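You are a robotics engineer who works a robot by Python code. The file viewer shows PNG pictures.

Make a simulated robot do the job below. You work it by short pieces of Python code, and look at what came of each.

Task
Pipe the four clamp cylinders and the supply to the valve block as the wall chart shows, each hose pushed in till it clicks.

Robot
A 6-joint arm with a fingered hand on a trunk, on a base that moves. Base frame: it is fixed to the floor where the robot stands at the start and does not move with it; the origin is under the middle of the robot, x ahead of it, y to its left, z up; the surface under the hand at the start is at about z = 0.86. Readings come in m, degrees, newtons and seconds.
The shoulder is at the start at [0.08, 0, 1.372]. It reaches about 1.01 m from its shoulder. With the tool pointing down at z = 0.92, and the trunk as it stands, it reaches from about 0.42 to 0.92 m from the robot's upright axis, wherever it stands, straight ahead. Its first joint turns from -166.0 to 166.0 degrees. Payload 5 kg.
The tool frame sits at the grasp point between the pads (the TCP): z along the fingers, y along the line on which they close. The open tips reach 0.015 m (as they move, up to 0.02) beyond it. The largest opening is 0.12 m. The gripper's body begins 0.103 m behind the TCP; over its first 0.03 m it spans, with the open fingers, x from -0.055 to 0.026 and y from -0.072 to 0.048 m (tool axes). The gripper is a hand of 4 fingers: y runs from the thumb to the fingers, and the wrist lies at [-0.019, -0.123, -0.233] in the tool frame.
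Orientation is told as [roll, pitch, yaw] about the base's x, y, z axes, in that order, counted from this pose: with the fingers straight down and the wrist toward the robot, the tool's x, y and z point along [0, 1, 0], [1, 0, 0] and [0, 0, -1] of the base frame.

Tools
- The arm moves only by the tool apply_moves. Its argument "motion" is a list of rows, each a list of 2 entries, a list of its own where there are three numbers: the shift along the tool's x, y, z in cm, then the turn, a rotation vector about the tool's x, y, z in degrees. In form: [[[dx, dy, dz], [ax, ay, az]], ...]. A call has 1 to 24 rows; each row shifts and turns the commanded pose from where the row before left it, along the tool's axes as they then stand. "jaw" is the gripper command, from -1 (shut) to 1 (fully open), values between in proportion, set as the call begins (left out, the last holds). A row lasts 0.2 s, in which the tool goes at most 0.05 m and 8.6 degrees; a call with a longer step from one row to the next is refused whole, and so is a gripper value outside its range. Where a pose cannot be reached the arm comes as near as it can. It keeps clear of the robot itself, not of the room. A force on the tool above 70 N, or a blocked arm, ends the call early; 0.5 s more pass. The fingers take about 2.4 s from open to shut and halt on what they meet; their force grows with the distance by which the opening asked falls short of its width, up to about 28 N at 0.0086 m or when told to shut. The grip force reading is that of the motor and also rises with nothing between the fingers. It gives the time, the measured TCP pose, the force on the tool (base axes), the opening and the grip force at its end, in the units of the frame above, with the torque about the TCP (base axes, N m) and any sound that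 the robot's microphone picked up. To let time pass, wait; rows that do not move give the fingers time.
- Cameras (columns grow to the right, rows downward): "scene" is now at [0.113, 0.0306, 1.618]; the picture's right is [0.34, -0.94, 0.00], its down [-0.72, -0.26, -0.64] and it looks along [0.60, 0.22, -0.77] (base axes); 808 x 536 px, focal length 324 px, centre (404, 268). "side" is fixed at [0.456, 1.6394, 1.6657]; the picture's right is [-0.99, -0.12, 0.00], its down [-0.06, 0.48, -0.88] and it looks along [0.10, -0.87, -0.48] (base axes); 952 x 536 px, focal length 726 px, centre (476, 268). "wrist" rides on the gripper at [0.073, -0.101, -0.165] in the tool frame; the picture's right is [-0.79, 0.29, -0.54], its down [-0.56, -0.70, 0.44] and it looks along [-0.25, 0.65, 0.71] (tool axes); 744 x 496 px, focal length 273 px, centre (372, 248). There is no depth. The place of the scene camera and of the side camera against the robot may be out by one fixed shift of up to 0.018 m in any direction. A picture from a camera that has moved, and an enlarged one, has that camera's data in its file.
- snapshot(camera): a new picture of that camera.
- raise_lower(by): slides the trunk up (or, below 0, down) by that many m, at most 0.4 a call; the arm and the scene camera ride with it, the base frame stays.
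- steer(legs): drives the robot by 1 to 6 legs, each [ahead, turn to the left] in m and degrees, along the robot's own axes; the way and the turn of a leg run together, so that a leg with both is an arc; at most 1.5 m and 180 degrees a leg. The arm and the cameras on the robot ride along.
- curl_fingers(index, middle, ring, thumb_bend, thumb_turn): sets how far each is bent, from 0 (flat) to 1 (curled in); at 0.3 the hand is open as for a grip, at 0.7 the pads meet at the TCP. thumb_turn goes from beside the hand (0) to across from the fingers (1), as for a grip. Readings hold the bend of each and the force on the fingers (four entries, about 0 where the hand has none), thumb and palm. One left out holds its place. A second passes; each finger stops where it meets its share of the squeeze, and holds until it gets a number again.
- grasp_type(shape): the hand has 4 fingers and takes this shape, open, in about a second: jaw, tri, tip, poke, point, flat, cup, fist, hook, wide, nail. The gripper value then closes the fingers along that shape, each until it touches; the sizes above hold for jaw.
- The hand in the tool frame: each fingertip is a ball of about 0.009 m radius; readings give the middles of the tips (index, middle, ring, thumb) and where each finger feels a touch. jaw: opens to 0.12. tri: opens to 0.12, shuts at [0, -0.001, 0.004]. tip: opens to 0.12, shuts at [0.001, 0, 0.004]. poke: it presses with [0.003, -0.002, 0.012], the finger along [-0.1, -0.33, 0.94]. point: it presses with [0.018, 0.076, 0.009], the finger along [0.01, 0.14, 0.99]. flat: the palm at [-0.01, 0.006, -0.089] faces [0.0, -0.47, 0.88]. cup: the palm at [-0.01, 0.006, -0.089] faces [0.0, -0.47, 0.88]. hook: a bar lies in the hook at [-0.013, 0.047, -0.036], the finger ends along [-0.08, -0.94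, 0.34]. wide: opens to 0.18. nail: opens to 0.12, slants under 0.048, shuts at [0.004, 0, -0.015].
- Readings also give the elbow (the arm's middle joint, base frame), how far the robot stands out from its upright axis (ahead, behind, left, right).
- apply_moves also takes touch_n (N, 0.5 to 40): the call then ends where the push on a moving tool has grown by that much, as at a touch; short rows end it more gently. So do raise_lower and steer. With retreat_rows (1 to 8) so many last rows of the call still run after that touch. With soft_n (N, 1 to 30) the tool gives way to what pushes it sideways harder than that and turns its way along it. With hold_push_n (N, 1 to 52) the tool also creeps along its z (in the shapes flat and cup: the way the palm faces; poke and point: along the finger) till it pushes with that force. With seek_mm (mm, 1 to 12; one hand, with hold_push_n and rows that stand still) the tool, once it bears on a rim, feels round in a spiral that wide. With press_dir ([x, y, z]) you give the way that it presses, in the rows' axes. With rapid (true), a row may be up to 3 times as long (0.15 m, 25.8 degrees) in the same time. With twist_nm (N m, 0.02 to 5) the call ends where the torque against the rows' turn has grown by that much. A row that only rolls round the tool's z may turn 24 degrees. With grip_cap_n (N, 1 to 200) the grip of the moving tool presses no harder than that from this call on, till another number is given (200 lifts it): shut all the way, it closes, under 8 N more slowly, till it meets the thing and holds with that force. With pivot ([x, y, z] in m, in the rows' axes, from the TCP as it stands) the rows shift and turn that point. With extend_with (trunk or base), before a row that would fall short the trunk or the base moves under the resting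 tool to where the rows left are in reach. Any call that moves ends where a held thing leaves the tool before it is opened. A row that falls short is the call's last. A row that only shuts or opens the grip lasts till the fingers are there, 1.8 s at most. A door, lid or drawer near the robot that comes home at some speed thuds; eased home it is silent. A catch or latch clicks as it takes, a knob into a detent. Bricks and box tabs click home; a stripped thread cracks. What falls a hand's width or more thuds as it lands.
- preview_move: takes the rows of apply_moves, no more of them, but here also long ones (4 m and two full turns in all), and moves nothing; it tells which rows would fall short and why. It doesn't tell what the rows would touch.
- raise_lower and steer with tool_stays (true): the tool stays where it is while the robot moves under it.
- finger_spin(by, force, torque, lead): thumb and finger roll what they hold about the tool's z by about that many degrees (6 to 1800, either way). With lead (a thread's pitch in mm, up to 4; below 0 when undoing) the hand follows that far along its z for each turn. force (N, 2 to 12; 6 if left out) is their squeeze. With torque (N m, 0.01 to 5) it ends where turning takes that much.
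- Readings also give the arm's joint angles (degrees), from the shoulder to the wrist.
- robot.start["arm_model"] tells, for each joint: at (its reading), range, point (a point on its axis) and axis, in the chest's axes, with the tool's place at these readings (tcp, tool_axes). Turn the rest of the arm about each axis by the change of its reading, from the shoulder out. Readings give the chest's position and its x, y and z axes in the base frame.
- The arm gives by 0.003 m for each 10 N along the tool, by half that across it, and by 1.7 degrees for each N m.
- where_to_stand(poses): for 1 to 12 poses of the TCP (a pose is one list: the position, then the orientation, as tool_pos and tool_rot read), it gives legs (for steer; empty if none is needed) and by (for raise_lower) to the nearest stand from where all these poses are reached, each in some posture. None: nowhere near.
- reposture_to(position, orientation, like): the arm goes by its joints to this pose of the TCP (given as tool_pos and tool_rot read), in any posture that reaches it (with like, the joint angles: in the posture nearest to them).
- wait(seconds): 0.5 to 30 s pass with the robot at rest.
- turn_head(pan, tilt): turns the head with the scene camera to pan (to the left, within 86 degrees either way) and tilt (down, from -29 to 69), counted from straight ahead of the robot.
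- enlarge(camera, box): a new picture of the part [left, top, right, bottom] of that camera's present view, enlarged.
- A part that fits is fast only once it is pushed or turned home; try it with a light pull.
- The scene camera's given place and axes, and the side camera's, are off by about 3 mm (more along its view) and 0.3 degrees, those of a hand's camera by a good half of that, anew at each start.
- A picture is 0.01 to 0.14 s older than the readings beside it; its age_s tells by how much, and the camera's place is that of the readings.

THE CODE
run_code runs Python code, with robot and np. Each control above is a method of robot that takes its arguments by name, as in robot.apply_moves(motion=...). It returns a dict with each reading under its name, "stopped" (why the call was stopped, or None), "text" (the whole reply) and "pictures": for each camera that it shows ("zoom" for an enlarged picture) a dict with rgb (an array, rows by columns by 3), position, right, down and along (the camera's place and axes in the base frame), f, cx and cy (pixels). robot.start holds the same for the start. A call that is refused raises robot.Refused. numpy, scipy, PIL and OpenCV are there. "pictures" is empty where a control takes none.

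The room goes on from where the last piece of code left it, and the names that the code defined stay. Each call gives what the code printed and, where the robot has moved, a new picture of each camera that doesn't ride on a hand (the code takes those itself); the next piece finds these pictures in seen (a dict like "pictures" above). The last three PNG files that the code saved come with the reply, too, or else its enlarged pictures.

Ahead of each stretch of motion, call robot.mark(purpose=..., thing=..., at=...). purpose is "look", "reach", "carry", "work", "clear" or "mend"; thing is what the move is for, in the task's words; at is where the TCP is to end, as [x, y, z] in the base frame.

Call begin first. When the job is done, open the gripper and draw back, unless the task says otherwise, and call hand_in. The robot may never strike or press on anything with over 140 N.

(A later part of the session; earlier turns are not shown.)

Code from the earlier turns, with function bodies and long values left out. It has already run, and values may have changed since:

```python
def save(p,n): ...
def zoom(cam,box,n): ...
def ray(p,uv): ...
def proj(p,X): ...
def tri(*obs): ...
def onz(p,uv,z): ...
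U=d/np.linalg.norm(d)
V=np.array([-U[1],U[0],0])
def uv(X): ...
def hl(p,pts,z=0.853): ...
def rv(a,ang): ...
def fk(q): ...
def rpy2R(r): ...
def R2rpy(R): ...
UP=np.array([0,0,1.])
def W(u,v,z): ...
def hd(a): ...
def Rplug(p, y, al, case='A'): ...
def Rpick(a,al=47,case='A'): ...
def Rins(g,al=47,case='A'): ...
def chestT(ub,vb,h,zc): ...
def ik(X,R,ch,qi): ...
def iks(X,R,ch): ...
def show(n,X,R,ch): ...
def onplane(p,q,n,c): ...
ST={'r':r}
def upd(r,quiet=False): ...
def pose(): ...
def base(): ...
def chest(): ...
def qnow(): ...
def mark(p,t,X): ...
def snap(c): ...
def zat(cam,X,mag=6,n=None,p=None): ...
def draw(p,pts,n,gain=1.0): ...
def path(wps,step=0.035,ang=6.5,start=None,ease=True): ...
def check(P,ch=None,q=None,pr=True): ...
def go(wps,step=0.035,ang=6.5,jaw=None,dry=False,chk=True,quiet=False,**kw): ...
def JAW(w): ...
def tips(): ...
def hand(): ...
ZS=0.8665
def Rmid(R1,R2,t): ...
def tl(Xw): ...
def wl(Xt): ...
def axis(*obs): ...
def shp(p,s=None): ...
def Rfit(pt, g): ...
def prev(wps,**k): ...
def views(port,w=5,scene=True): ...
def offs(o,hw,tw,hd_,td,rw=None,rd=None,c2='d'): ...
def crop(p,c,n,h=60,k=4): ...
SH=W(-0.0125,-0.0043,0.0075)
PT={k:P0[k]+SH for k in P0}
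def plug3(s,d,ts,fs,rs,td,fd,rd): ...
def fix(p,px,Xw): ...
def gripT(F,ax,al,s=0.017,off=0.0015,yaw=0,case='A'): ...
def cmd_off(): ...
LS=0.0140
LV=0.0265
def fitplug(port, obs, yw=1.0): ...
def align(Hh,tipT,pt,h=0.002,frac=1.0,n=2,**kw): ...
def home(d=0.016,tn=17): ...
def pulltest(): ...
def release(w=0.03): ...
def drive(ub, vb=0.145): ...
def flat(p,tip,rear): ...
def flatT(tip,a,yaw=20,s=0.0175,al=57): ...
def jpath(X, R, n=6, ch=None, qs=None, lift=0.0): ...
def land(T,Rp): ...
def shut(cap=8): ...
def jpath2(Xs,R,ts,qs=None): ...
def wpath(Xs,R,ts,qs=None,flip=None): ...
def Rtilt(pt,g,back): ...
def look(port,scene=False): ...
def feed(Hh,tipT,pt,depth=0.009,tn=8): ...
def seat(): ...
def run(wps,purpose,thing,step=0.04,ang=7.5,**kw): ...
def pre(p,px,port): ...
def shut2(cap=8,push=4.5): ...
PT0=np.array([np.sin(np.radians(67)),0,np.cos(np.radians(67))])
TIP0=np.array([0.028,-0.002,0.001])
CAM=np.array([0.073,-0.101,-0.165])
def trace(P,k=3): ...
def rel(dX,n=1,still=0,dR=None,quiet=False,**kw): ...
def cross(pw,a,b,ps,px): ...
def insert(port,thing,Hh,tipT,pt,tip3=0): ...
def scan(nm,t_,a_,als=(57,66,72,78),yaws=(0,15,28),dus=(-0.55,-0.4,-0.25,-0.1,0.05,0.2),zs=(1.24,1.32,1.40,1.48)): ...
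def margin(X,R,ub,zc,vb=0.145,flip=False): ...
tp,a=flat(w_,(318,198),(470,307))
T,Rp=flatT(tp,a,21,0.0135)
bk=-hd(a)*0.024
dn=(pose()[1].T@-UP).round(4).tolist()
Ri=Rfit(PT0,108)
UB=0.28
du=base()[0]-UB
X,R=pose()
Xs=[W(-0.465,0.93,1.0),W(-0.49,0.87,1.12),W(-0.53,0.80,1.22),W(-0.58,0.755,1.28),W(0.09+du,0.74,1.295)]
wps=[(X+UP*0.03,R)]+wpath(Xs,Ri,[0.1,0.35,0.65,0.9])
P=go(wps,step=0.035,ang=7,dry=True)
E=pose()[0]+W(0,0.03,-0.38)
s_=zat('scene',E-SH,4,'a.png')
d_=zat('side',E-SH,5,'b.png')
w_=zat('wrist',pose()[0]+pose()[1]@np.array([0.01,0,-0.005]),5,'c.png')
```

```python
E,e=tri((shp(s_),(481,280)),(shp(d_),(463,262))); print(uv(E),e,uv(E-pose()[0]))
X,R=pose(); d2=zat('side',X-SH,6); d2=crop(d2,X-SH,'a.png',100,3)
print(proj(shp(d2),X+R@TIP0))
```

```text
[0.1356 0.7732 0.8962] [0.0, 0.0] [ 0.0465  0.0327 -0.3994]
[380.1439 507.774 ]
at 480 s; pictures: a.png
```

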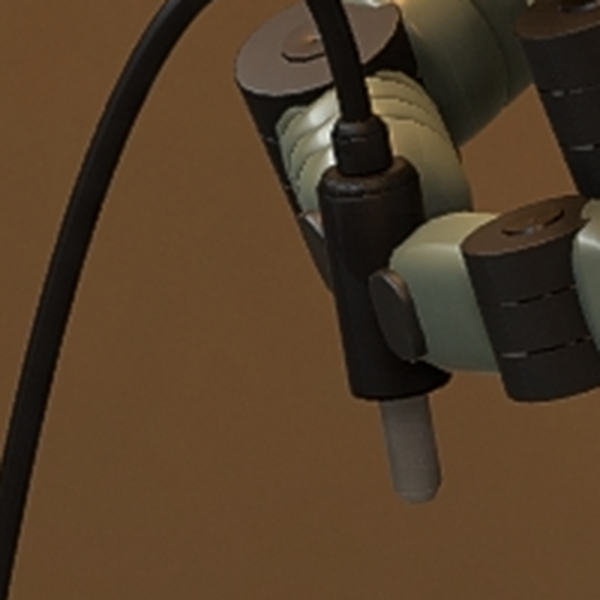

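```python
def PA_(al): return np.array([np.sin(np.radians(al)),0,np.cos(np.radians(al))])
PT1=PA_(74); TIP1=np.array([0.0035,-0.002,-0.0105])+PT1*0.027
R0=pose()[1]; Ri=Rfit(PT1,104); Xi=PT['RB']+UP*0.022-Ri@TIP1
wps=[(W(0.05,0.705,1.28),R0),(W(0.04,0.695,1.258),R0),(W(0.10,0.675,1.235),Rmid(R0,Ri,0.2)),(W(0.19,0.65,1.185),Rmid(R0,Ri,0.5)),(W(0.28,0.625,1.115),Rmid(R0,Ri,0.8)),(W(0.345,0.615,1.04),Ri),(Xi+UP*0.02,Ri),(Xi,Ri)]
show('seat',Xi-UP*0.036,Ri,chest()); print('cam at seat',uv(Xi-UP*0.036+Ri@CAM))
run(wps,'carry','black hose to RED B',step=0.022); hand()
o=look('RB')
s_=zat('scene',W(0.2,0.70,0.9)-SH,3.5,'c.png')
```

```text
seat wrist [0.54 0.43 1.01] dist 0.472 [([-58, -4, 115, 76, -89, -149], [0.36, 0.15, 0.93]), ([-59, -4, 115, -104, 89, 31], [0.36, 0.15, 0.93])]
cam at seat [0.5059 0.4654 0.9068]
rows 27 maxerr 0.0000 maxstep [3. 3. 3. 3. 1. 4.] qmin [-109.   -2.  118.   36.  -98. -143.] qmax [-58.  47. 139.  76. -91. -84.] end [ -58.   -2.  119.   76.  -91. -143.] elbow min z 0.93 end elbow [0.37 0.16 0.93]
t 486.0 uv [0.3668 0.6124 0.9675] F [-0.5, -0.3, -0.6] T [0.0, 0.01, -0.01] open 0.002 grip 12.4 ff [12.4, 0.0, 0.1, 0.0, 12.9, 0.0] q [-58.2, -2.3, 0.0, 119.3, 76.1, -90.9, -142.5] base [ 0.277  0.141 -0.669  1.339] STOP: None []
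tips [0.0047, 0.0099, -0.0142] [0.0017, -0.0144, -0.0154] touch [[0.0027, 0.0043, -0.0089], None, None, [0.0017, -0.0075, -0.0089]] bend [0.75, 1.0, 1.0, 0.48, 1.0]
at 486 s; pictures: scene, side, a.png, b.png, c.png
```

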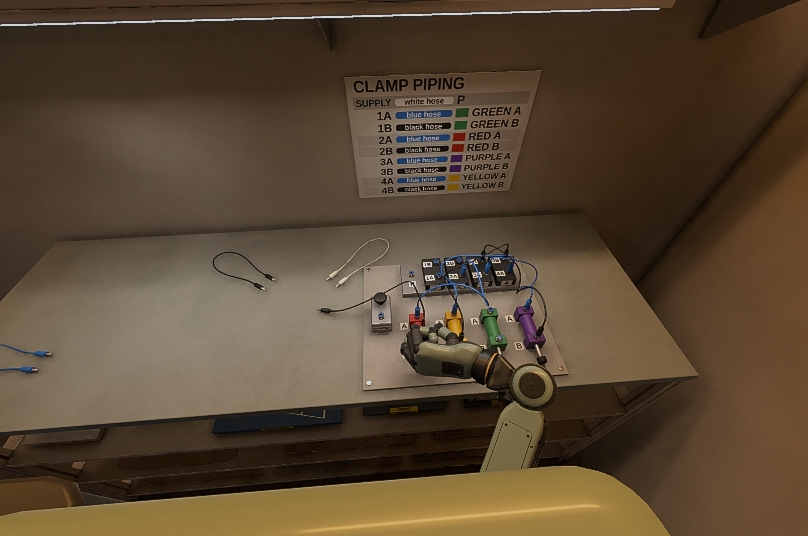

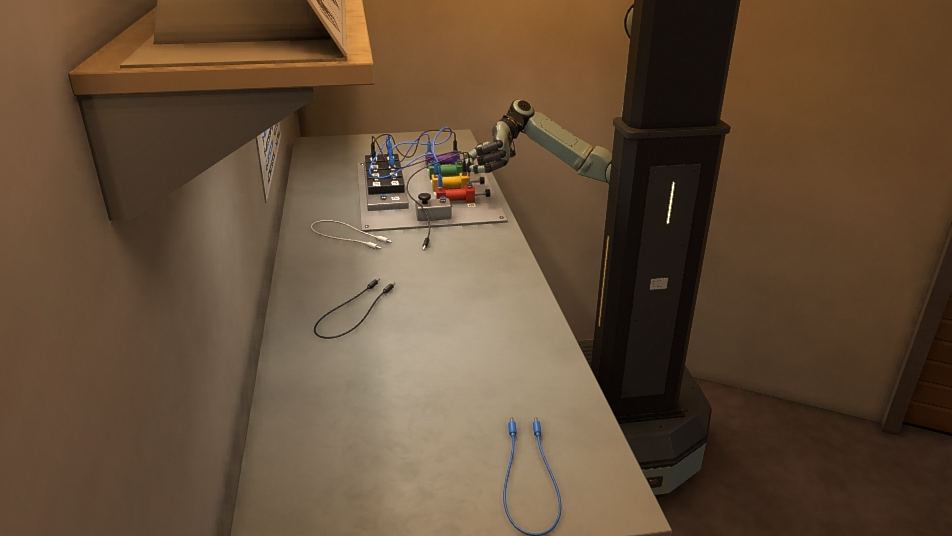

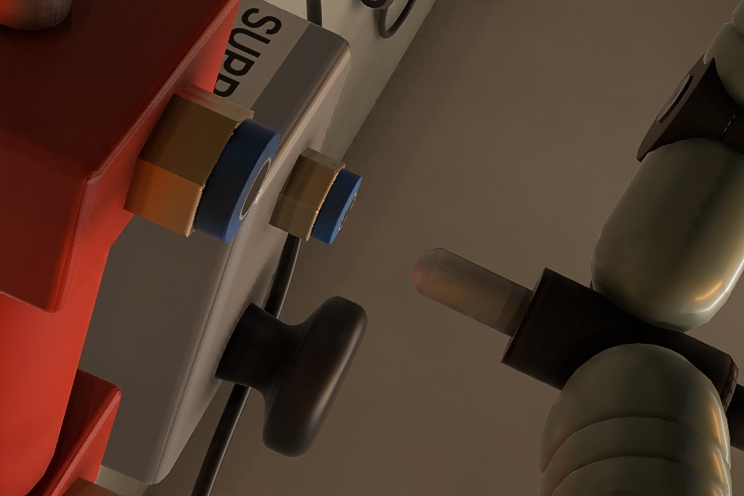

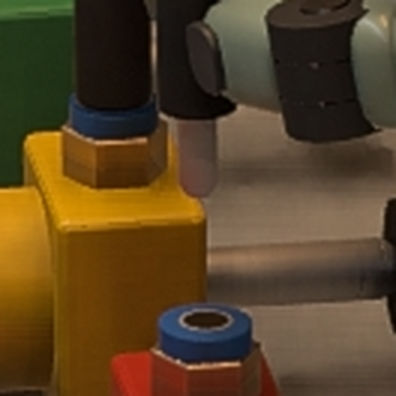

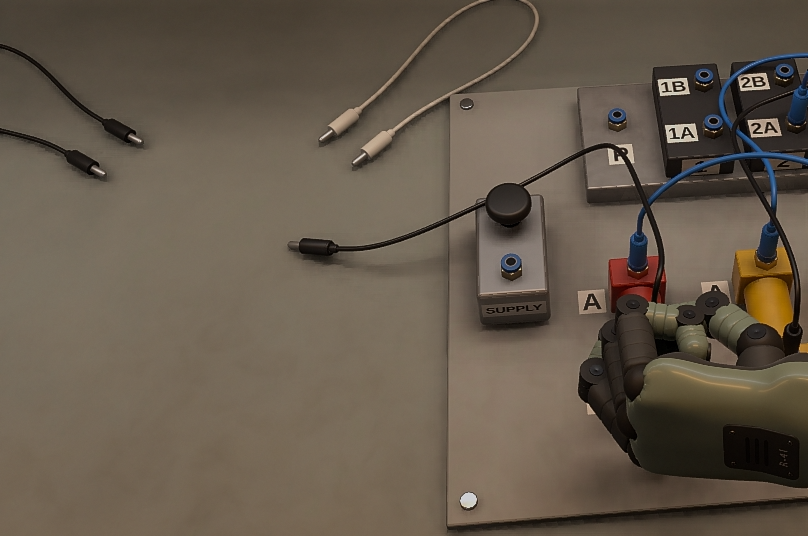

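```python
Hh,tipT,pt=fitplug('RB',[(o['w'],0,(256,189),{0:(416,267),LS:(526,316),LS+LV:(727,404)}),(o['d'],1,(206,319),{0:(198,195),LS:(196,112)})])
align(Hh,tipT,pt,0.004,0.6,3); print('cam',uv(pose()[0]+pose()[1]@CAM))
o=look('RB')
```

```text
tipT [0.0296 0.0006 0.0013] alpha 69.5 skew 2.4 sd [0.2 0.4 0.6 2.1 1.3] chi 4.0 grip from front 0.0165 off 0.0060
hole [0.3688 0.6036 0.9176] map diff [-0.0005 -0.0006 -0.0004] hole-tip [ 0.0009 -0.0019 -0.0211] axis [-0.0609  0.0622 -0.9962]
t 487.0 uv [0.3645 0.6125 0.9504] F [-0.4, 0.3, 0.0] T [0.02, -0.05, -0.03] open 0.002 grip 12.8 ff [12.4, 0.0, 0.0, 0.0, 13.0, 0.1] q [-59.1, -2.5, 0.0, 118.7, 73.3, -91.2, -143.1] base [ 0.277  0.141 -0.669  1.339] STOP: None []
cam [0.5065 0.4629 0.9359]
at 487 s; pictures: scene, side, a.png, b.png
```

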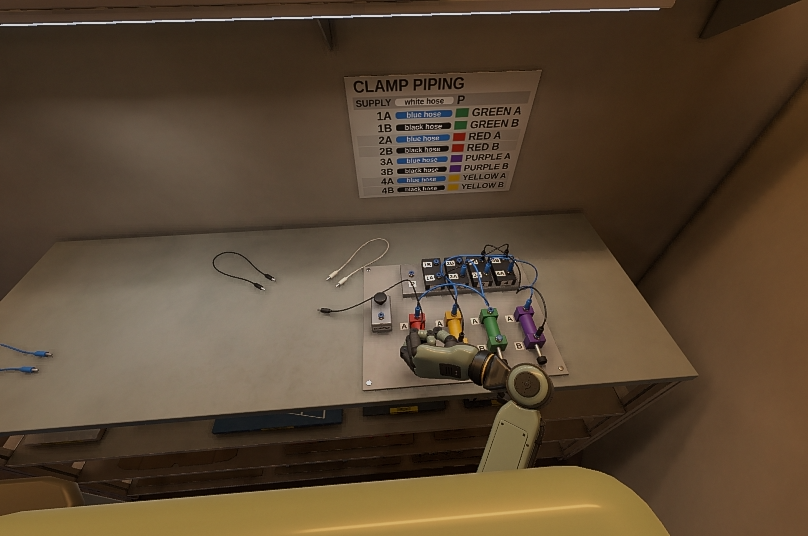

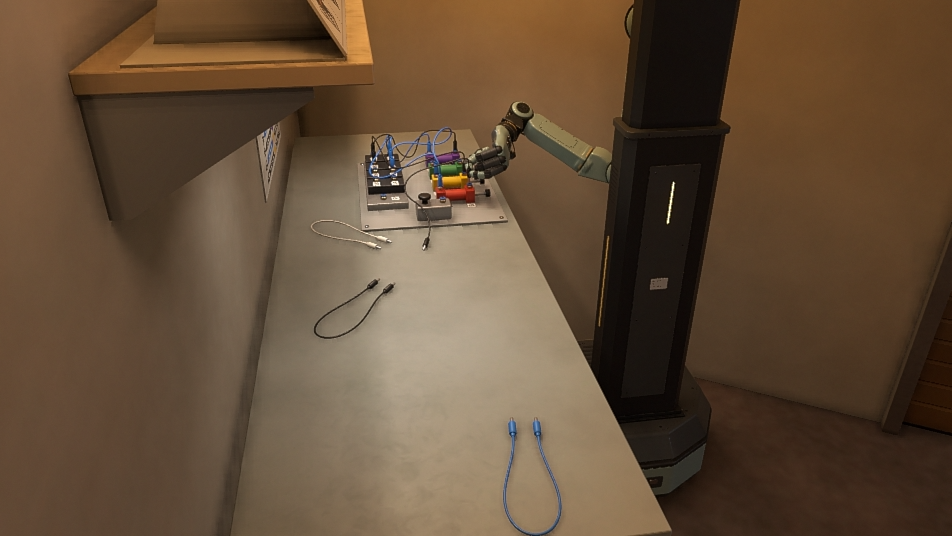

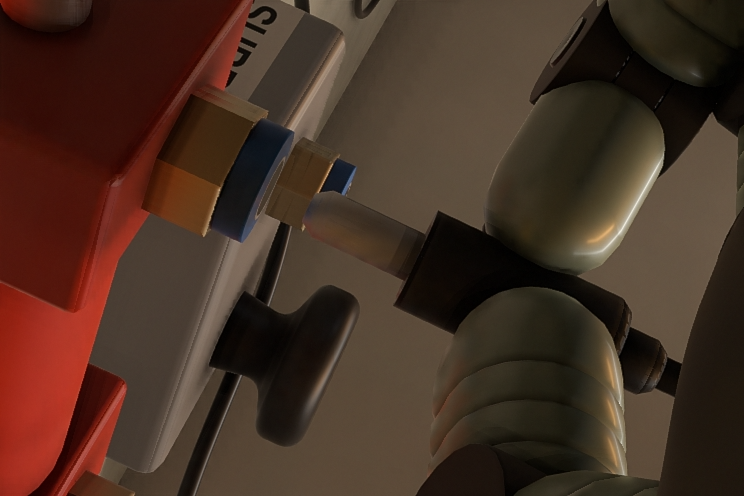

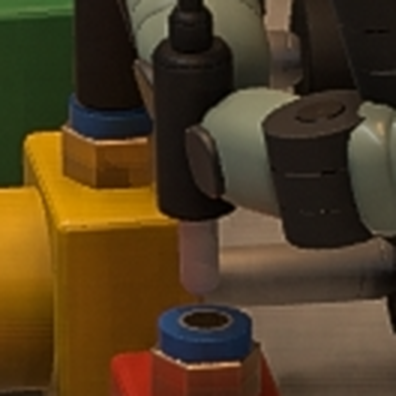

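```python
Hh,tipT,pt=fitplug('RB',[(o['w'],0,(271,188),{0:(309,211),LS:(420,260),LS+LV+0.005:(657,370)}),(o['d'],1,(206,319),{0:(200,291),LS:(197,214),LS+LV+0.005:(190,20)})])
ok=insert('RB','black hose into RED B',Hh,tipT,pt)
o=look('RB')
```

```text
tipT [ 0.0275 -0.0002 -0.0001] alpha 73.9 skew 0.8 sd [0.2 0.4 0.5 1.  0.7] chi 5.3 grip from front 0.0135 off 0.0076
hole [0.3681 0.603  0.9191] map diff [-0.0012 -0.0011  0.0011] hole-tip [ 0.0005 -0.0012 -0.0052] axis [ 0.0244 -0.0326 -0.9992]
t 489.4 uv [0.3663 0.6109 0.9372] F [-1.2, -0.7, 5.0] T [-0.03, 0.0, -0.03] open 0.0014 grip 27.7 ff [27.1, 0.0, 0.1, 0.0, 26.7, 0.0] q [-58.8, -3.4, 0.0, 117.0, 73.4, -90.8, -145.6] base [ 0.277  0.141 -0.669  1.339] STOP: None []
tips [0.0052, 0.0103, -0.0132] [0.0015, -0.0142, -0.0173] touch [[0.0015, 0.0033, -0.0083], None, None, [-0.0015, -0.0075, -0.0081]] bend [0.74, 1.0, 1.0, 0.48, 1.0]
depth 0.0080
t 491.6 uv [0.3669 0.6119 0.9288] F [1.1, 0.0, 2.3] T [-0.01, 0.04, 0.03] open 0.001 grip 27.9 ff [29.3, 0.0, 0.0, 0.0, 29.2, 0.0] q [-58.8, -3.6, 0.0, 115.8, 73.3, -90.4, -146.9] base [ 0.277  0.141 -0.669  1.339] STOP: stopped in row 7: the force on the tool changed by as much as was asked; the commanded pose now lies on the row's line, as far along as the tool got ['heard: snap', "stopped in row 7: the force on the tool changed by as much as was asked; the commanded pose now lies on the row's line, as far along as the tool got"]
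tips [0.0052, 0.0103, -0.0132] [-0.0008, -0.0133, -0.0165] touch [[0.0021, 0.0042, -0.0078], None, None, [0.0, -0.007, -0.0088]] bend [0.74, 1.0, 1.0, 0.48, 1.0]
t 492.9 uv [0.3653 0.6111 0.9297] F [-0.3, -0.6, -3.9] T [0.04, -0.05, -0.05] open 0.0017 grip 28.3 ff [24.8, 0.0, 0.0, 0.1, 25.6, 0.1] q [-58.9, -3.6, 0.0, 116.3, 73.4, -90.4, -146.6] base [ 0.277  0.141 -0.669  1.339] STOP: None []
holds True
at 493 s; pictures: scene, side, a.png, b.png
```

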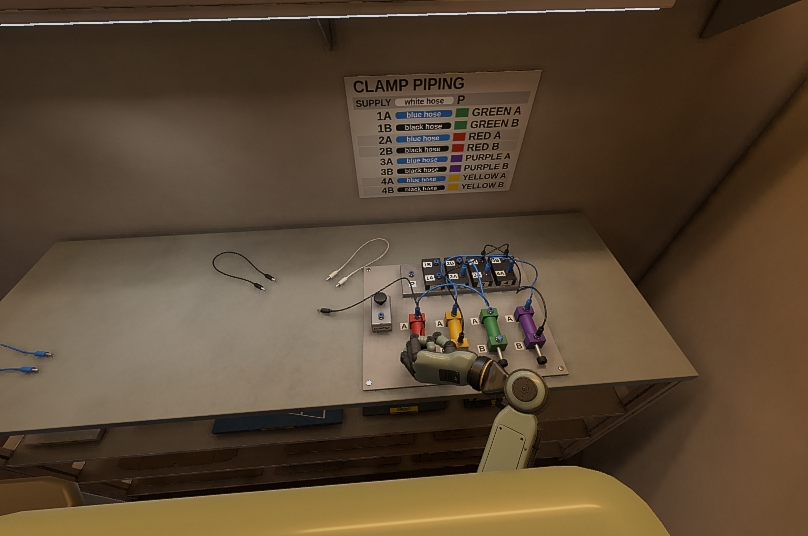

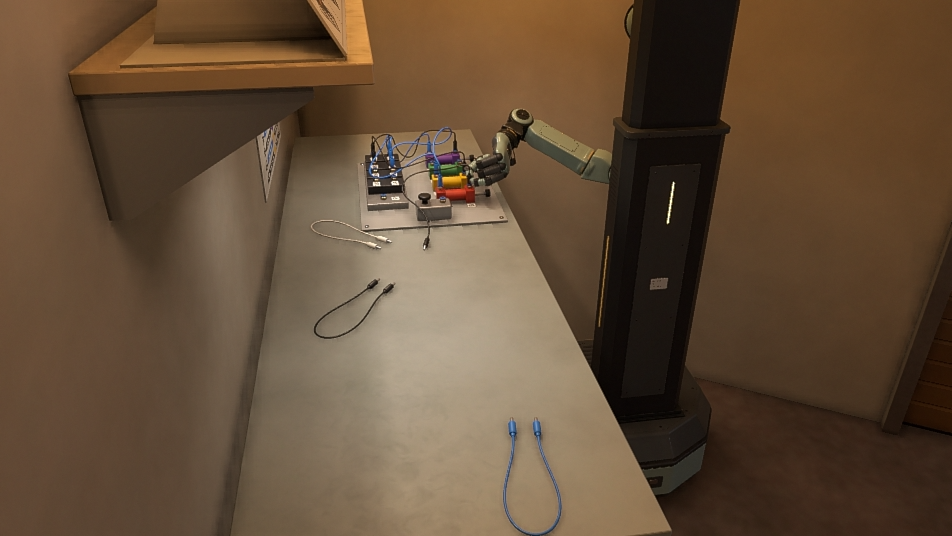

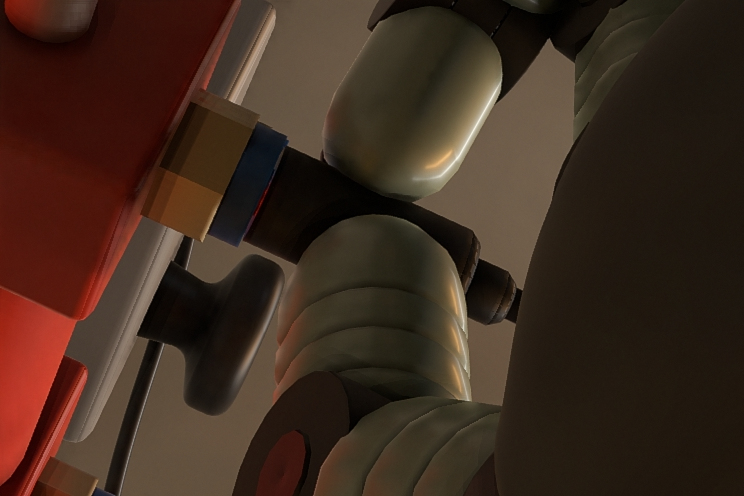

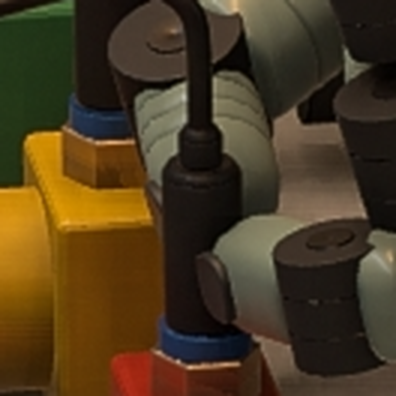

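```python
X,R=pose(); g=hd(104)
mark('clear','black hose in RED B',X-g*0.04+UP*0.08)
release(0.028)
s_=zat('scene',W(0.14,0.73,0.87)-SH,6,'a.png'); d_=zat('side',W(0.14,0.73,0.87)-SH,6,'b.png')
```

```text
opened 0.029 [-0.5, 0.9, -0.8] 494.6
at 495 s; pictures: scene, side, a.png, b.png
```

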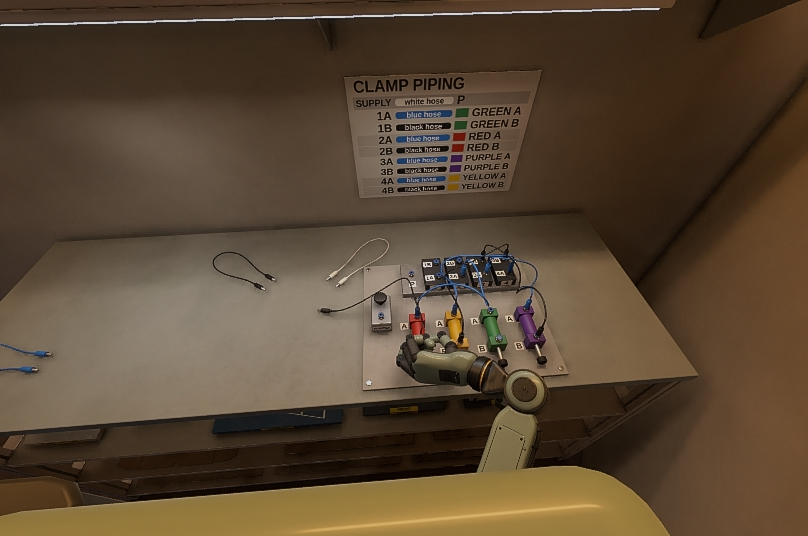

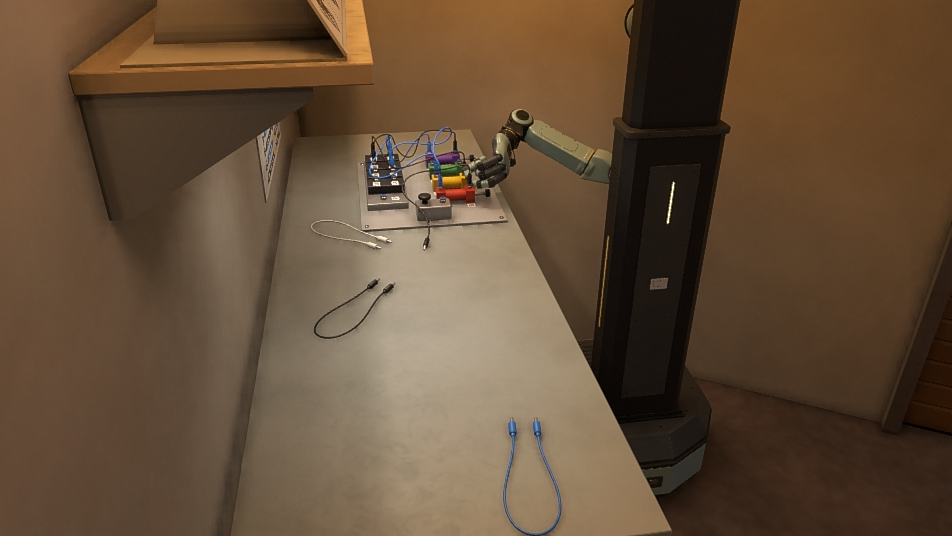

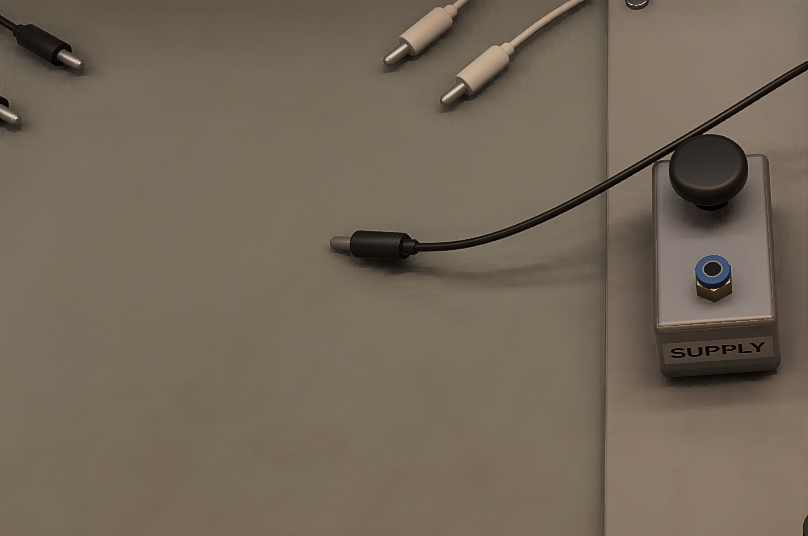

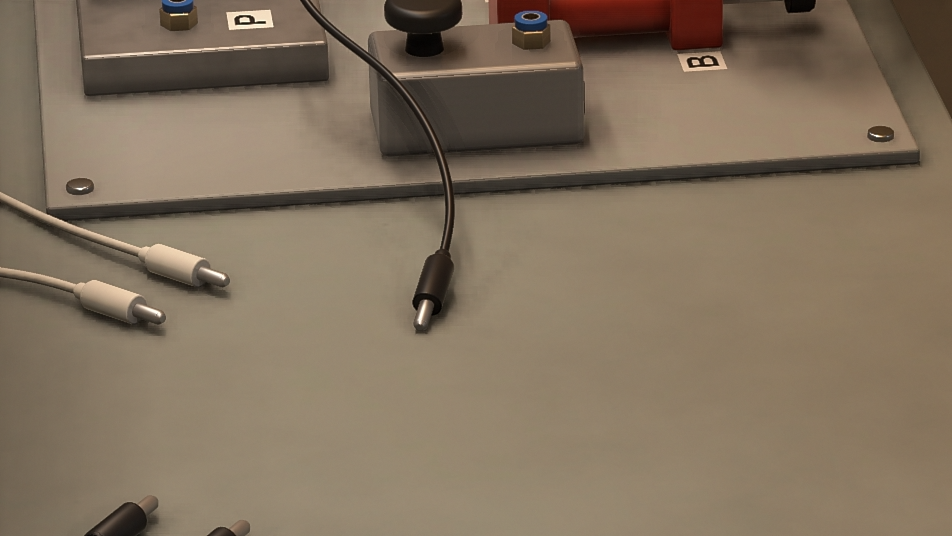

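```python
sf=fix(s_,(712,268),PT['S']); df=fix(d_,(531,15),PT['S'])
T_,F_,B_,ax=plug3(sf,df,(331,243),(352,244),(403,246),(421,328),(427,302),(440,263))
tp=T_.copy(); tp[2]=ZS; a=float(np.degrees(np.arctan2(ax@V,ax@U))%360)
T,Rp=flatT(tp,a,14,0.0135)
X,R=pose(); g=hd(104)
Xs=[W(0.32,0.59,1.05),W(0.23,0.65,1.04),W(0.15,0.71,0.97),T+UP*0.03]
wps=[(X-g*0.025+UP*0.014,R),(X-g*0.04+UP*0.07,R)]+wpath(Xs,Rp,[0.2,0.55,0.9])
P=go(wps,step=0.035,ang=7,dry=True); trace(P,3)
run(wps,'reach','black hose, free end',step=0.03,ang=7)
w_=zat('wrist',tp-hd(a)*0.015,4,'a.png'); print(proj(w_,T_),proj(w_,B_))
```

```text
tip [0.1037 0.7565 0.8608] [0.5, 0.5] front [0.1149 0.7521 0.8663] [1.2, 1.2] rear [0.1392 0.7446 0.8719] [0.6, 0.6] dir 161.6 slant 15.9
to [-102.   18.   97.   16.  -69.   28.]
rows 26 maxerr 0.0000 maxstep [ 7.  2.  6.  7.  6. 11.] qmin [-102.   -5.   97.   16.  -97. -147.] qmax [-54.  18. 141.  76. -69.  28.] end [-102.   18.   97.   16.  -69.   28.] elbow min z 0.93 end elbow [0.32 0.3  0.96]
[0.365 0.612 0.929] wrist [0.534 0.433 1.024] cam [0.507 0.462 0.914] plug [ 0.01  0.09 -1.  ]
[0.374 0.574 0.984] wrist [0.544 0.395 1.079] cam [0.517 0.425 0.969] plug [ 0.01  0.09 -1.  ]
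[0.316 0.591 1.05 ] wrist [0.457 0.393 1.152] cam [0.425 0.416 1.042] plug [-0.08 -0.02 -1.  ]
[0.274 0.614 1.048] wrist [0.415 0.423 1.164] cam [0.36  0.427 1.06 ] plug [-0.32 -0.22 -0.92]
[0.244 0.639 1.043] wrist [0.389 0.459 1.17 ] cam [0.311 0.448 1.082] plug [-0.55 -0.36 -0.75]
[0.213 0.661 1.034] wrist [0.359 0.488 1.17 ] cam [0.263 0.473 1.105] plug [-0.75 -0.41 -0.52]
[0.185 0.68  1.014] wrist [0.329 0.512 1.159] cam [0.22  0.504 1.117] plug [-0.9  -0.35 -0.27]
[0.159 0.702 0.983] wrist [0.302 0.541 1.136] cam [0.187 0.547 1.117] plug [-0.98 -0.21 -0.01]
[0.134 0.734 0.922] wrist [0.27  0.591 1.096] cam [0.156 0.615 1.089] plug [-0.99 -0.01  0.14]
[0.125 0.75  0.886] wrist [0.259 0.616 1.071] cam [0.146 0.647 1.065] plug [-0.98  0.08  0.17]
rows 27 maxerr 0.0000 maxstep [ 7.  2.  6.  7.  5. 10.] qmin [-102.   -5.   97.   16.  -98. -147.] qmax [-54.  18. 141.  76. -69.  28.] end [-102.   18.   97.   16.  -69.   28.] elbow min z 0.93 end elbow [0.32 0.3  0.96]
t 500.9 uv [0.1269 0.7504 0.8864] F [0.8, -0.6, 0.1] T [0.02, 0.04, 0.02] open 0.028 grip 0.0 ff [0.0, 0.1, 0.0, 0.0, 0.0, 0.0] q [-101.7, 17.8, 0.0, 97.0, 16.0, -69.5, 27.6] base [ 0.277  0.141 -0.669  1.339] STOP: None []
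[310.4819 227.2087] [468.257  289.9247]
at 501 s; pictures: scene, side, a.png
```

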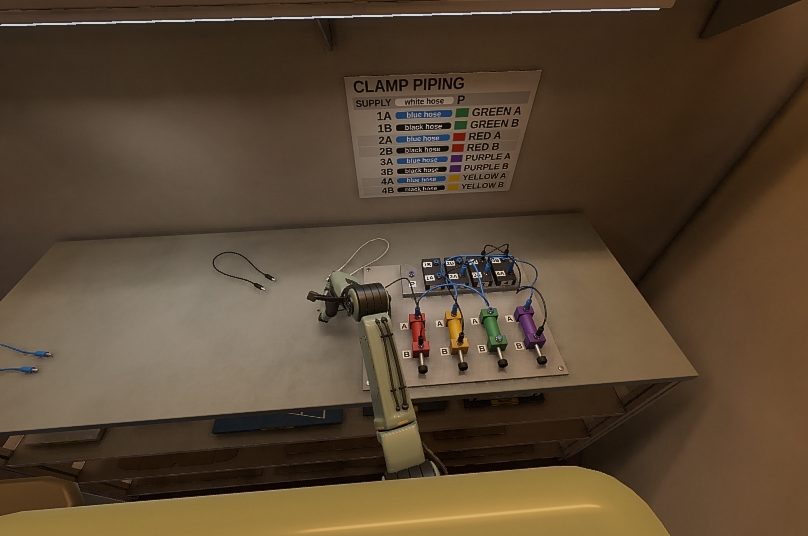

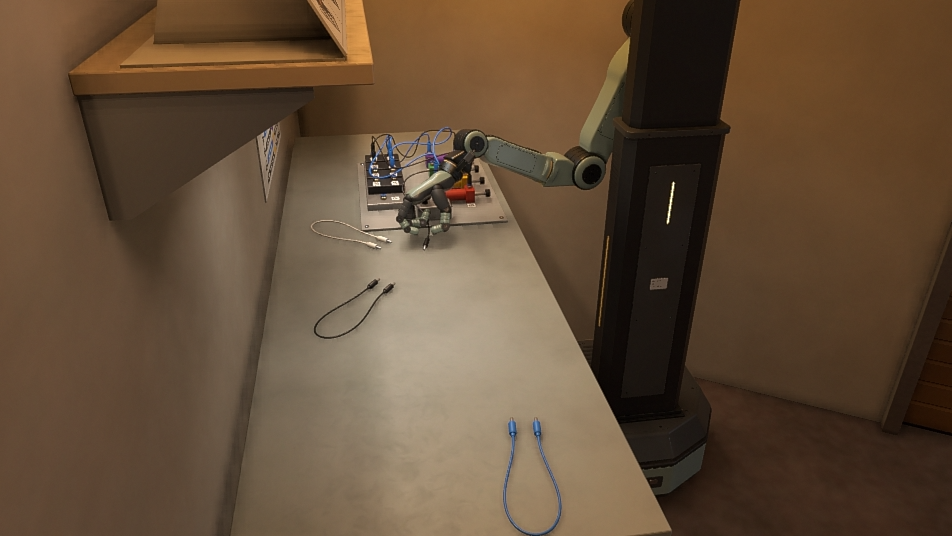

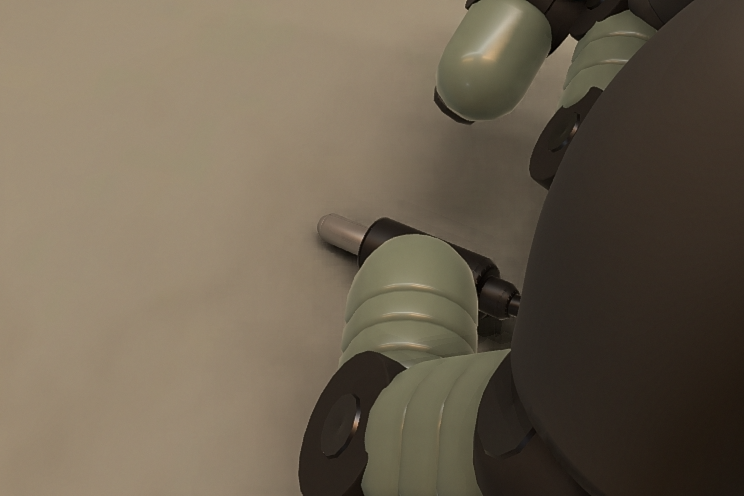

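```python
A=onz(w_,(321,224),0.8635); B=onz(w_,(480,287),0.8735); d=uv(A-B); a=float(np.degrees(np.arctan2(d[1],d[0]))%360); print(uv(A),uv(B),np.linalg.norm(A-B),a)
tp=A.copy(); tp[2]=ZS
T,Rp=flatT(tp,a,14,0.0130)
mark('reach','black hose, free end',T)
land(T,Rp)
w1=zat('wrist',tp-hd(a)*0.015,4,'b.png')
if abs(pose()[0][2]-T[2])<0.003: shut2()
w_=zat('wrist',pose()[0]+pose()[1]@np.array([0.01,0,-0.005]),5,'a.png')
```

```text
[0.1063 0.7563 0.8635] [0.1413 0.7448 0.8735] 0.038233606233186924 161.89092282600765
t 503.6 uv [0.1275 0.7496 0.8562] F [-0.5, 1.1, 4.3] T [-0.15, -0.11, -0.02] open 0.0279 grip 0.1 ff [0.0, 0.1, 2.7, 0.0, 0.8, 0.0] q [-101.8, 16.4, 0.0, 93.8, 16.3, -65.0, 26.2] base [ 0.277  0.141 -0.669  1.339] STOP: None []
tips [0.0043, 0.0231, -0.0141] [0.0031, -0.024, -0.0164] touch [None, None, [-0.0444, 0.0292, -0.0327], [-0.0031, -0.0267, -0.0065]] bend [0.71, 0.93, 0.95, 0.48, 1.0]
[array([0.1332, 0.7724, 0.8704]), array([0.132 , 0.7253, 0.8717])]
tips [0.0051, 0.0113, -0.0153] [0.0034, -0.0171, -0.0173] touch [[0.0035, 0.0043, -0.0135], None, [-0.0438, 0.0267, -0.0333], [0.0004, -0.012, -0.0121]] bend [0.74, 0.95, 0.97, 0.48, 1.0]
t 507.2 uv [0.1267 0.7493 0.8562] F [-0.7, 0.3, 4.8] T [-0.07, 0.01, -0.03] open 0.0055 grip 8.8 ff [6.3, 0.0, 0.8, 0.0, 8.8, 0.0] q [-101.8, 16.4, 0.0, 93.6, 16.4, -64.9, 26.1] base [ 0.277  0.141 -0.669  1.339] STOP: None []
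tips [0.0057, 0.0097, -0.0147] [0.0028, -0.0152, -0.0174] touch [[0.0038, 0.0046, -0.0106], None, [-0.0426, 0.0239, -0.0341], [0.0004, -0.0102, -0.0135]] bend [0.75, 0.98, 0.99, 0.48, 1.0]
[array([0.1305, 0.7587, 0.8716]), array([0.1326, 0.7336, 0.8723])]
at 507 s; pictures: scene, side, b.png, a.png
```

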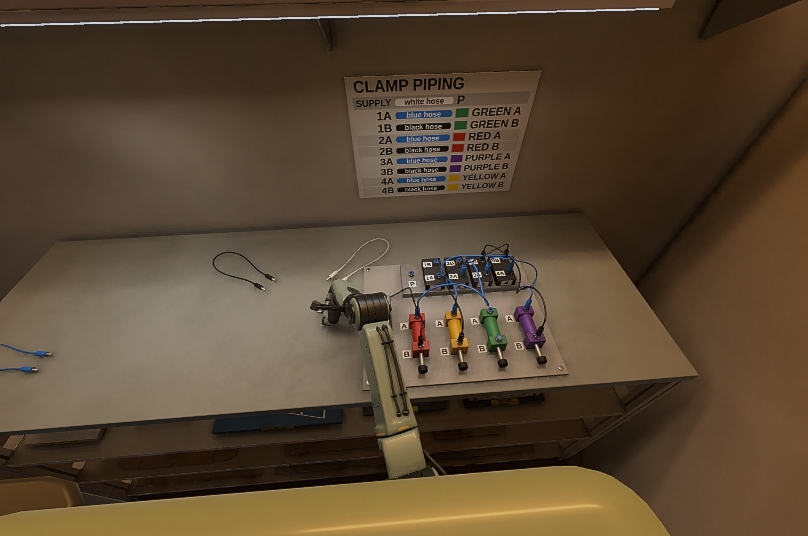

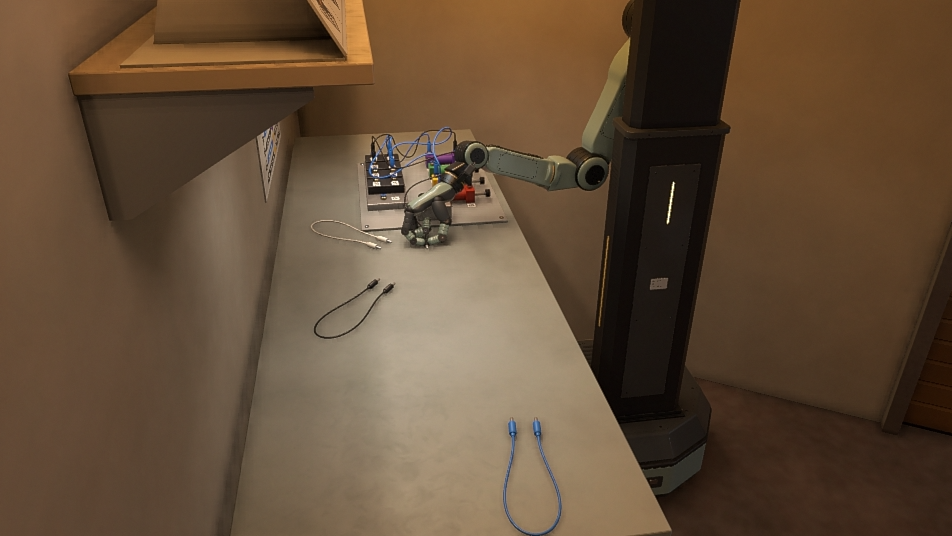

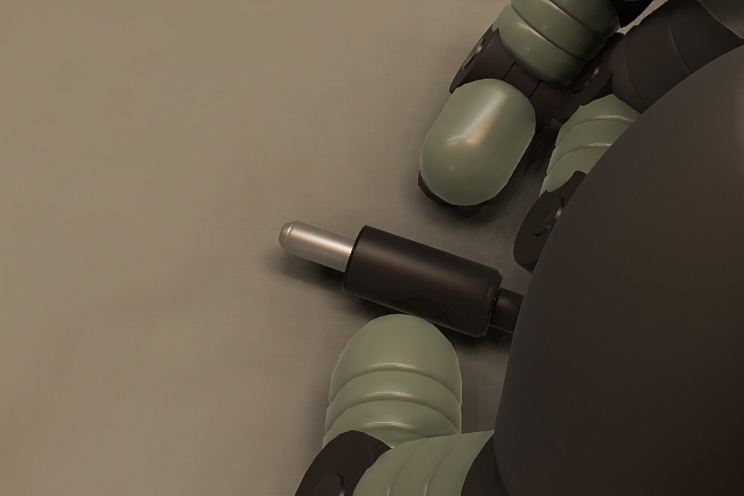

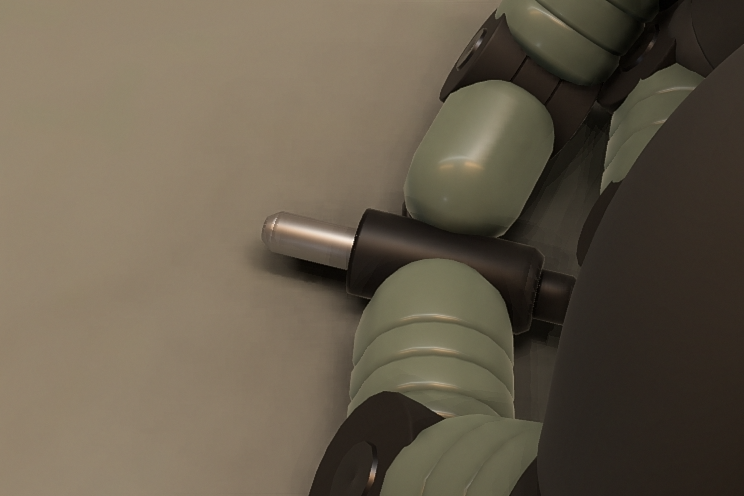

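```python
PT1=PA_(64); TIP1=np.array([0.0035,-0.002,-0.012])+PT1*0.027
Ri=Rfit(PT1,-15); Xi=PT['2B']+UP*0.032-Ri@TIP1
X,R=pose()
Xs=[W(0.165,0.795,0.97),W(0.25,0.835,1.06),W(0.36,0.87,1.10),W(0.465,0.875,1.075),Xi+UP*0.04+V*0.008,Xi]
wps=[(X+UP*0.03+V*0.005,R)]+wpath(Xs,Ri,[0.08,0.33,0.65,0.9,1.0])
P=go(wps,step=0.03,ang=7,dry=True); trace(P,4)
mark('carry','black hose to 2B',Xi)
rel(UP*0.004,1,grip_cap_n=200,jaw=-1.0,quiet=True)
run(wps,'carry','black hose to 2B',step=0.03,ang=7); hand()
o=look('2B',True)
```

```text
to [-96.  44.  58. -65. -77.  -2.]
rows 24 maxerr 0.0000 maxstep [1. 3. 7. 6. 3. 2.] qmin [-102.   17.   58.  -65.  -77.   -3.] qmax [-96.  44. 109.  16. -65.  27.] end [-96.  44.  58. -65. -77.  -2.] elbow min z 0.96 end elbow [0.33 0.45 1.07]
[0.127 0.749 0.856] wrist [0.26  0.616 1.041] cam [0.147 0.646 1.034] plug [-0.98  0.07  0.17]
[0.145 0.777 0.938] wrist [0.264 0.613 1.108] cam [0.153 0.648 1.1  ] plug [-0.99  0.08  0.13]
[0.211 0.819 1.028] wrist [0.27  0.611 1.179] cam [0.167 0.661 1.154] plug [-0.98  0.18 -0.09]
[0.301 0.854 1.086] wrist [0.265 0.635 1.229] cam [0.189 0.705 1.173] plug [-0.83  0.37 -0.41]
[0.399 0.876 1.096] wrist [0.263 0.695 1.232] cam [0.231 0.766 1.146] plug [-0.52  0.44 -0.73]
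[0.491 0.869 1.06 ] wrist [0.285 0.758 1.183] cam [0.295 0.803 1.076] plug [-0.18  0.26 -0.95]
[0.519 0.853 0.984] wrist [0.294 0.786 1.104] cam [0.319 0.802 0.991] plug [-0.05  0.01 -1.  ]
[0.519 0.853 0.984] wrist [0.294 0.786 1.104] cam [0.319 0.802 0.991] plug [-0.05  0.01 -1.  ]
rows 24 maxerr 0.0000 maxstep [1. 3. 7. 6. 3. 2.] qmin [-102.   16.   59.  -65.  -77.   -3.] qmax [-96.  44. 109.  17. -65.  27.] end [-96.  44.  59. -65. -77.  -2.] elbow min z 0.96 end elbow [0.33 0.45 1.07]
t 513.2 uv [0.5201 0.8544 0.9845] F [0.0, 0.0, 0.4] T [-0.05, -0.03, 0.01] open 0.0021 grip 12.4 ff [14.7, 0.0, 0.1, 0.0, 13.5, 0.0] q [-95.9, 43.6, 0.0, 58.3, -65.5, -76.6, -2.2] base [ 0.277  0.141 -0.669  1.339] STOP: None []
tips [0.0054, 0.0105, -0.0141] [0.002, -0.0143, -0.0159] touch [[0.0032, 0.0044, -0.0083], None, None, [0.0018, -0.0077, -0.0091]] bend [0.75, 1.0, 1.0, 0.48, 1.0]
at 513 s; pictures: scene, side, a.png, b.png, c.png
```

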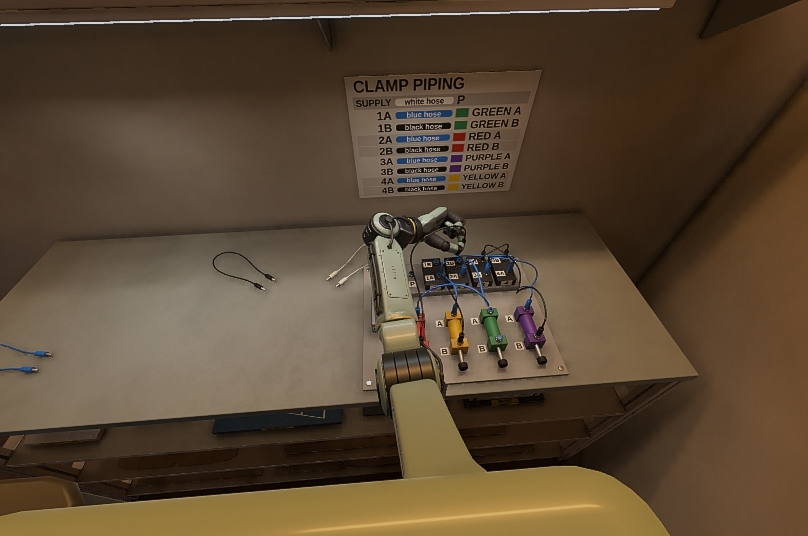

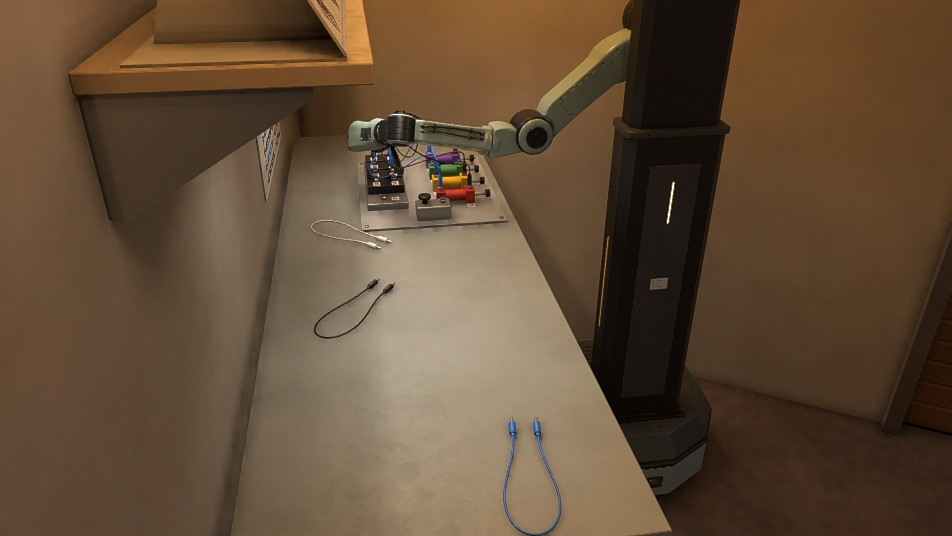

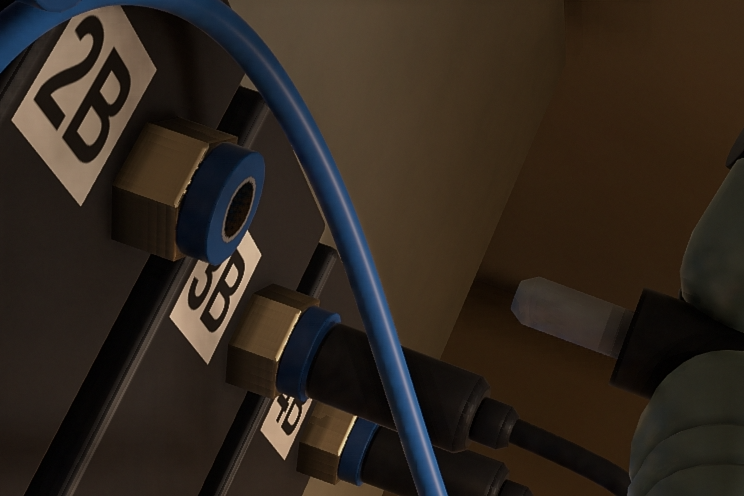

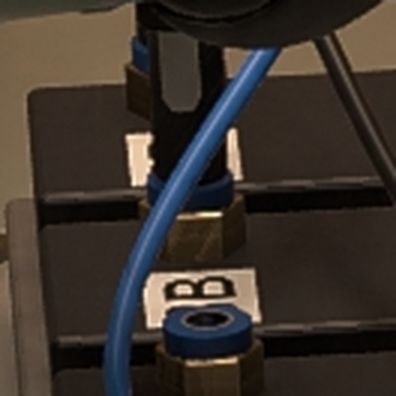

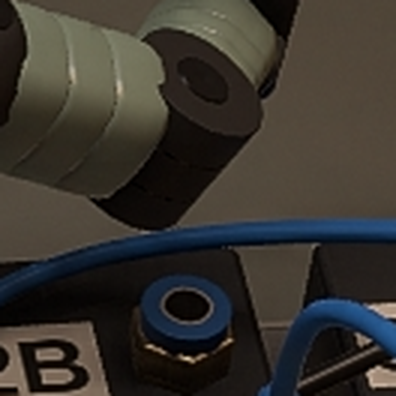

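```python
Hh,tipT,pt=fitplug('2B',[(o['w'],0,(239,209),{0:(513,298),LS:(629,337)}),(o['d'],1,(207,319),{0:(183,110)})])
sf=fix(o['s'],(187,303),Hh); df=fix(o['d'],(207,319),Hh)
cw=np.array([(205,12),(250,60),(290,120),(325,190),(358,270),(388,350),(415,440)],float); cd=np.array([(117,380),(122,310),(145,250),(185,175),(225,110),(262,50)],float)
def densify(c,n=200):
    s=np.r_[0,np.cumsum(np.linalg.norm(np.diff(c,axis=0),axis=1))]; t=np.linspace(0,s[-1],n); return np.stack([np.interp(t,s,c[:,0]),np.interp(t,s,c[:,1])],1)
for px in [(40,275),(120,245),(190,235),(280,230),(380,230)]:
    o_,d=ray(sf,px); ts=np.linspace(0.6,1.1,1500); Pp=o_+ts[:,None]*d; pw=proj(o['w'],Pp); D=np.linalg.norm(pw[:,None]-densify(cw)[None],axis=2).min(1); i=D.argmin(); print(px,uv(Pp[i]-Hh),round(D[i]),proj(df,Pp[i]).round())
s_=zat('scene',W(0.45,0.78,0.97)-SH,4,'c.png')
```

```text
tipT [ 0.0271 -0.003   0.0002] alpha 68.8 skew -3.2 sd [0.4 0.7 1.2 4.2 2. ] chi 1.8 grip from front 0.0134 off 0.0058
hole [0.5067 0.8532 0.9254] map diff [-0.0003 -0.0009 -0.0016] hole-tip [-0.0014 -0.0012 -0.0345] axis [-0.0908 -0.0343 -0.9953]
(40, 275) [-0.0205  0.0142 -0.0066] 1 [126. 411.]
(120, 245) [-0.0119  0.0021  0.0121] 1 [192. 276.]
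(190, 235) [0.0006 0.0065 0.0088] 8 [162. 269.]
(280, 230) [0.0168 0.0112 0.0039] 6 [131. 264.]
(380, 230) [ 0.0386  0.0253 -0.0122] 0 [ 45. 316.]
at 513 s; pictures: c.png
```

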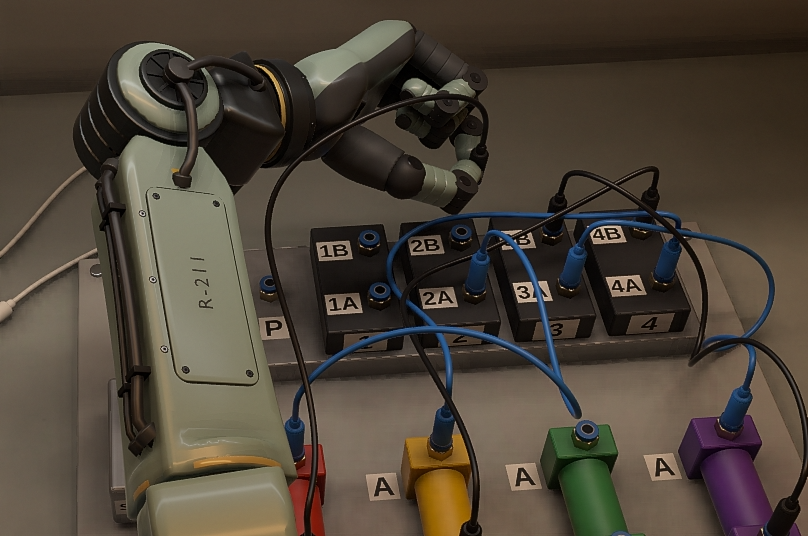

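```python
align(Hh,tipT,pt,0.004,0.7,4); hand(); print('cam',uv(pose()[0]+pose()[1]@CAM))
o=look('2B',True)
```

```text
t 514.5 uv [0.5168 0.8503 0.9558] F [-0.3, 0.4, -0.3] T [0.01, -0.01, 0.01] open 0.0022 grip 12.3 ff [13.7, 0.0, 0.1, 0.1, 12.8, 0.0] q [-96.9, 42.4, 0.0, 53.1, -71.0, -74.3, 5.4] base [ 0.277  0.141 -0.669  1.339] STOP: None []
tips [0.0054, 0.0105, -0.0141] [0.003, -0.0144, -0.0158] touch [[0.0032, 0.0046, -0.0079], None, None, [0.0026, -0.0067, -0.01]] bend [0.75, 1.0, 1.0, 0.48, 1.0]
cam [0.3163 0.8002 0.9488]
at 515 s; pictures: scene, side, a.png, b.png, c.png
```

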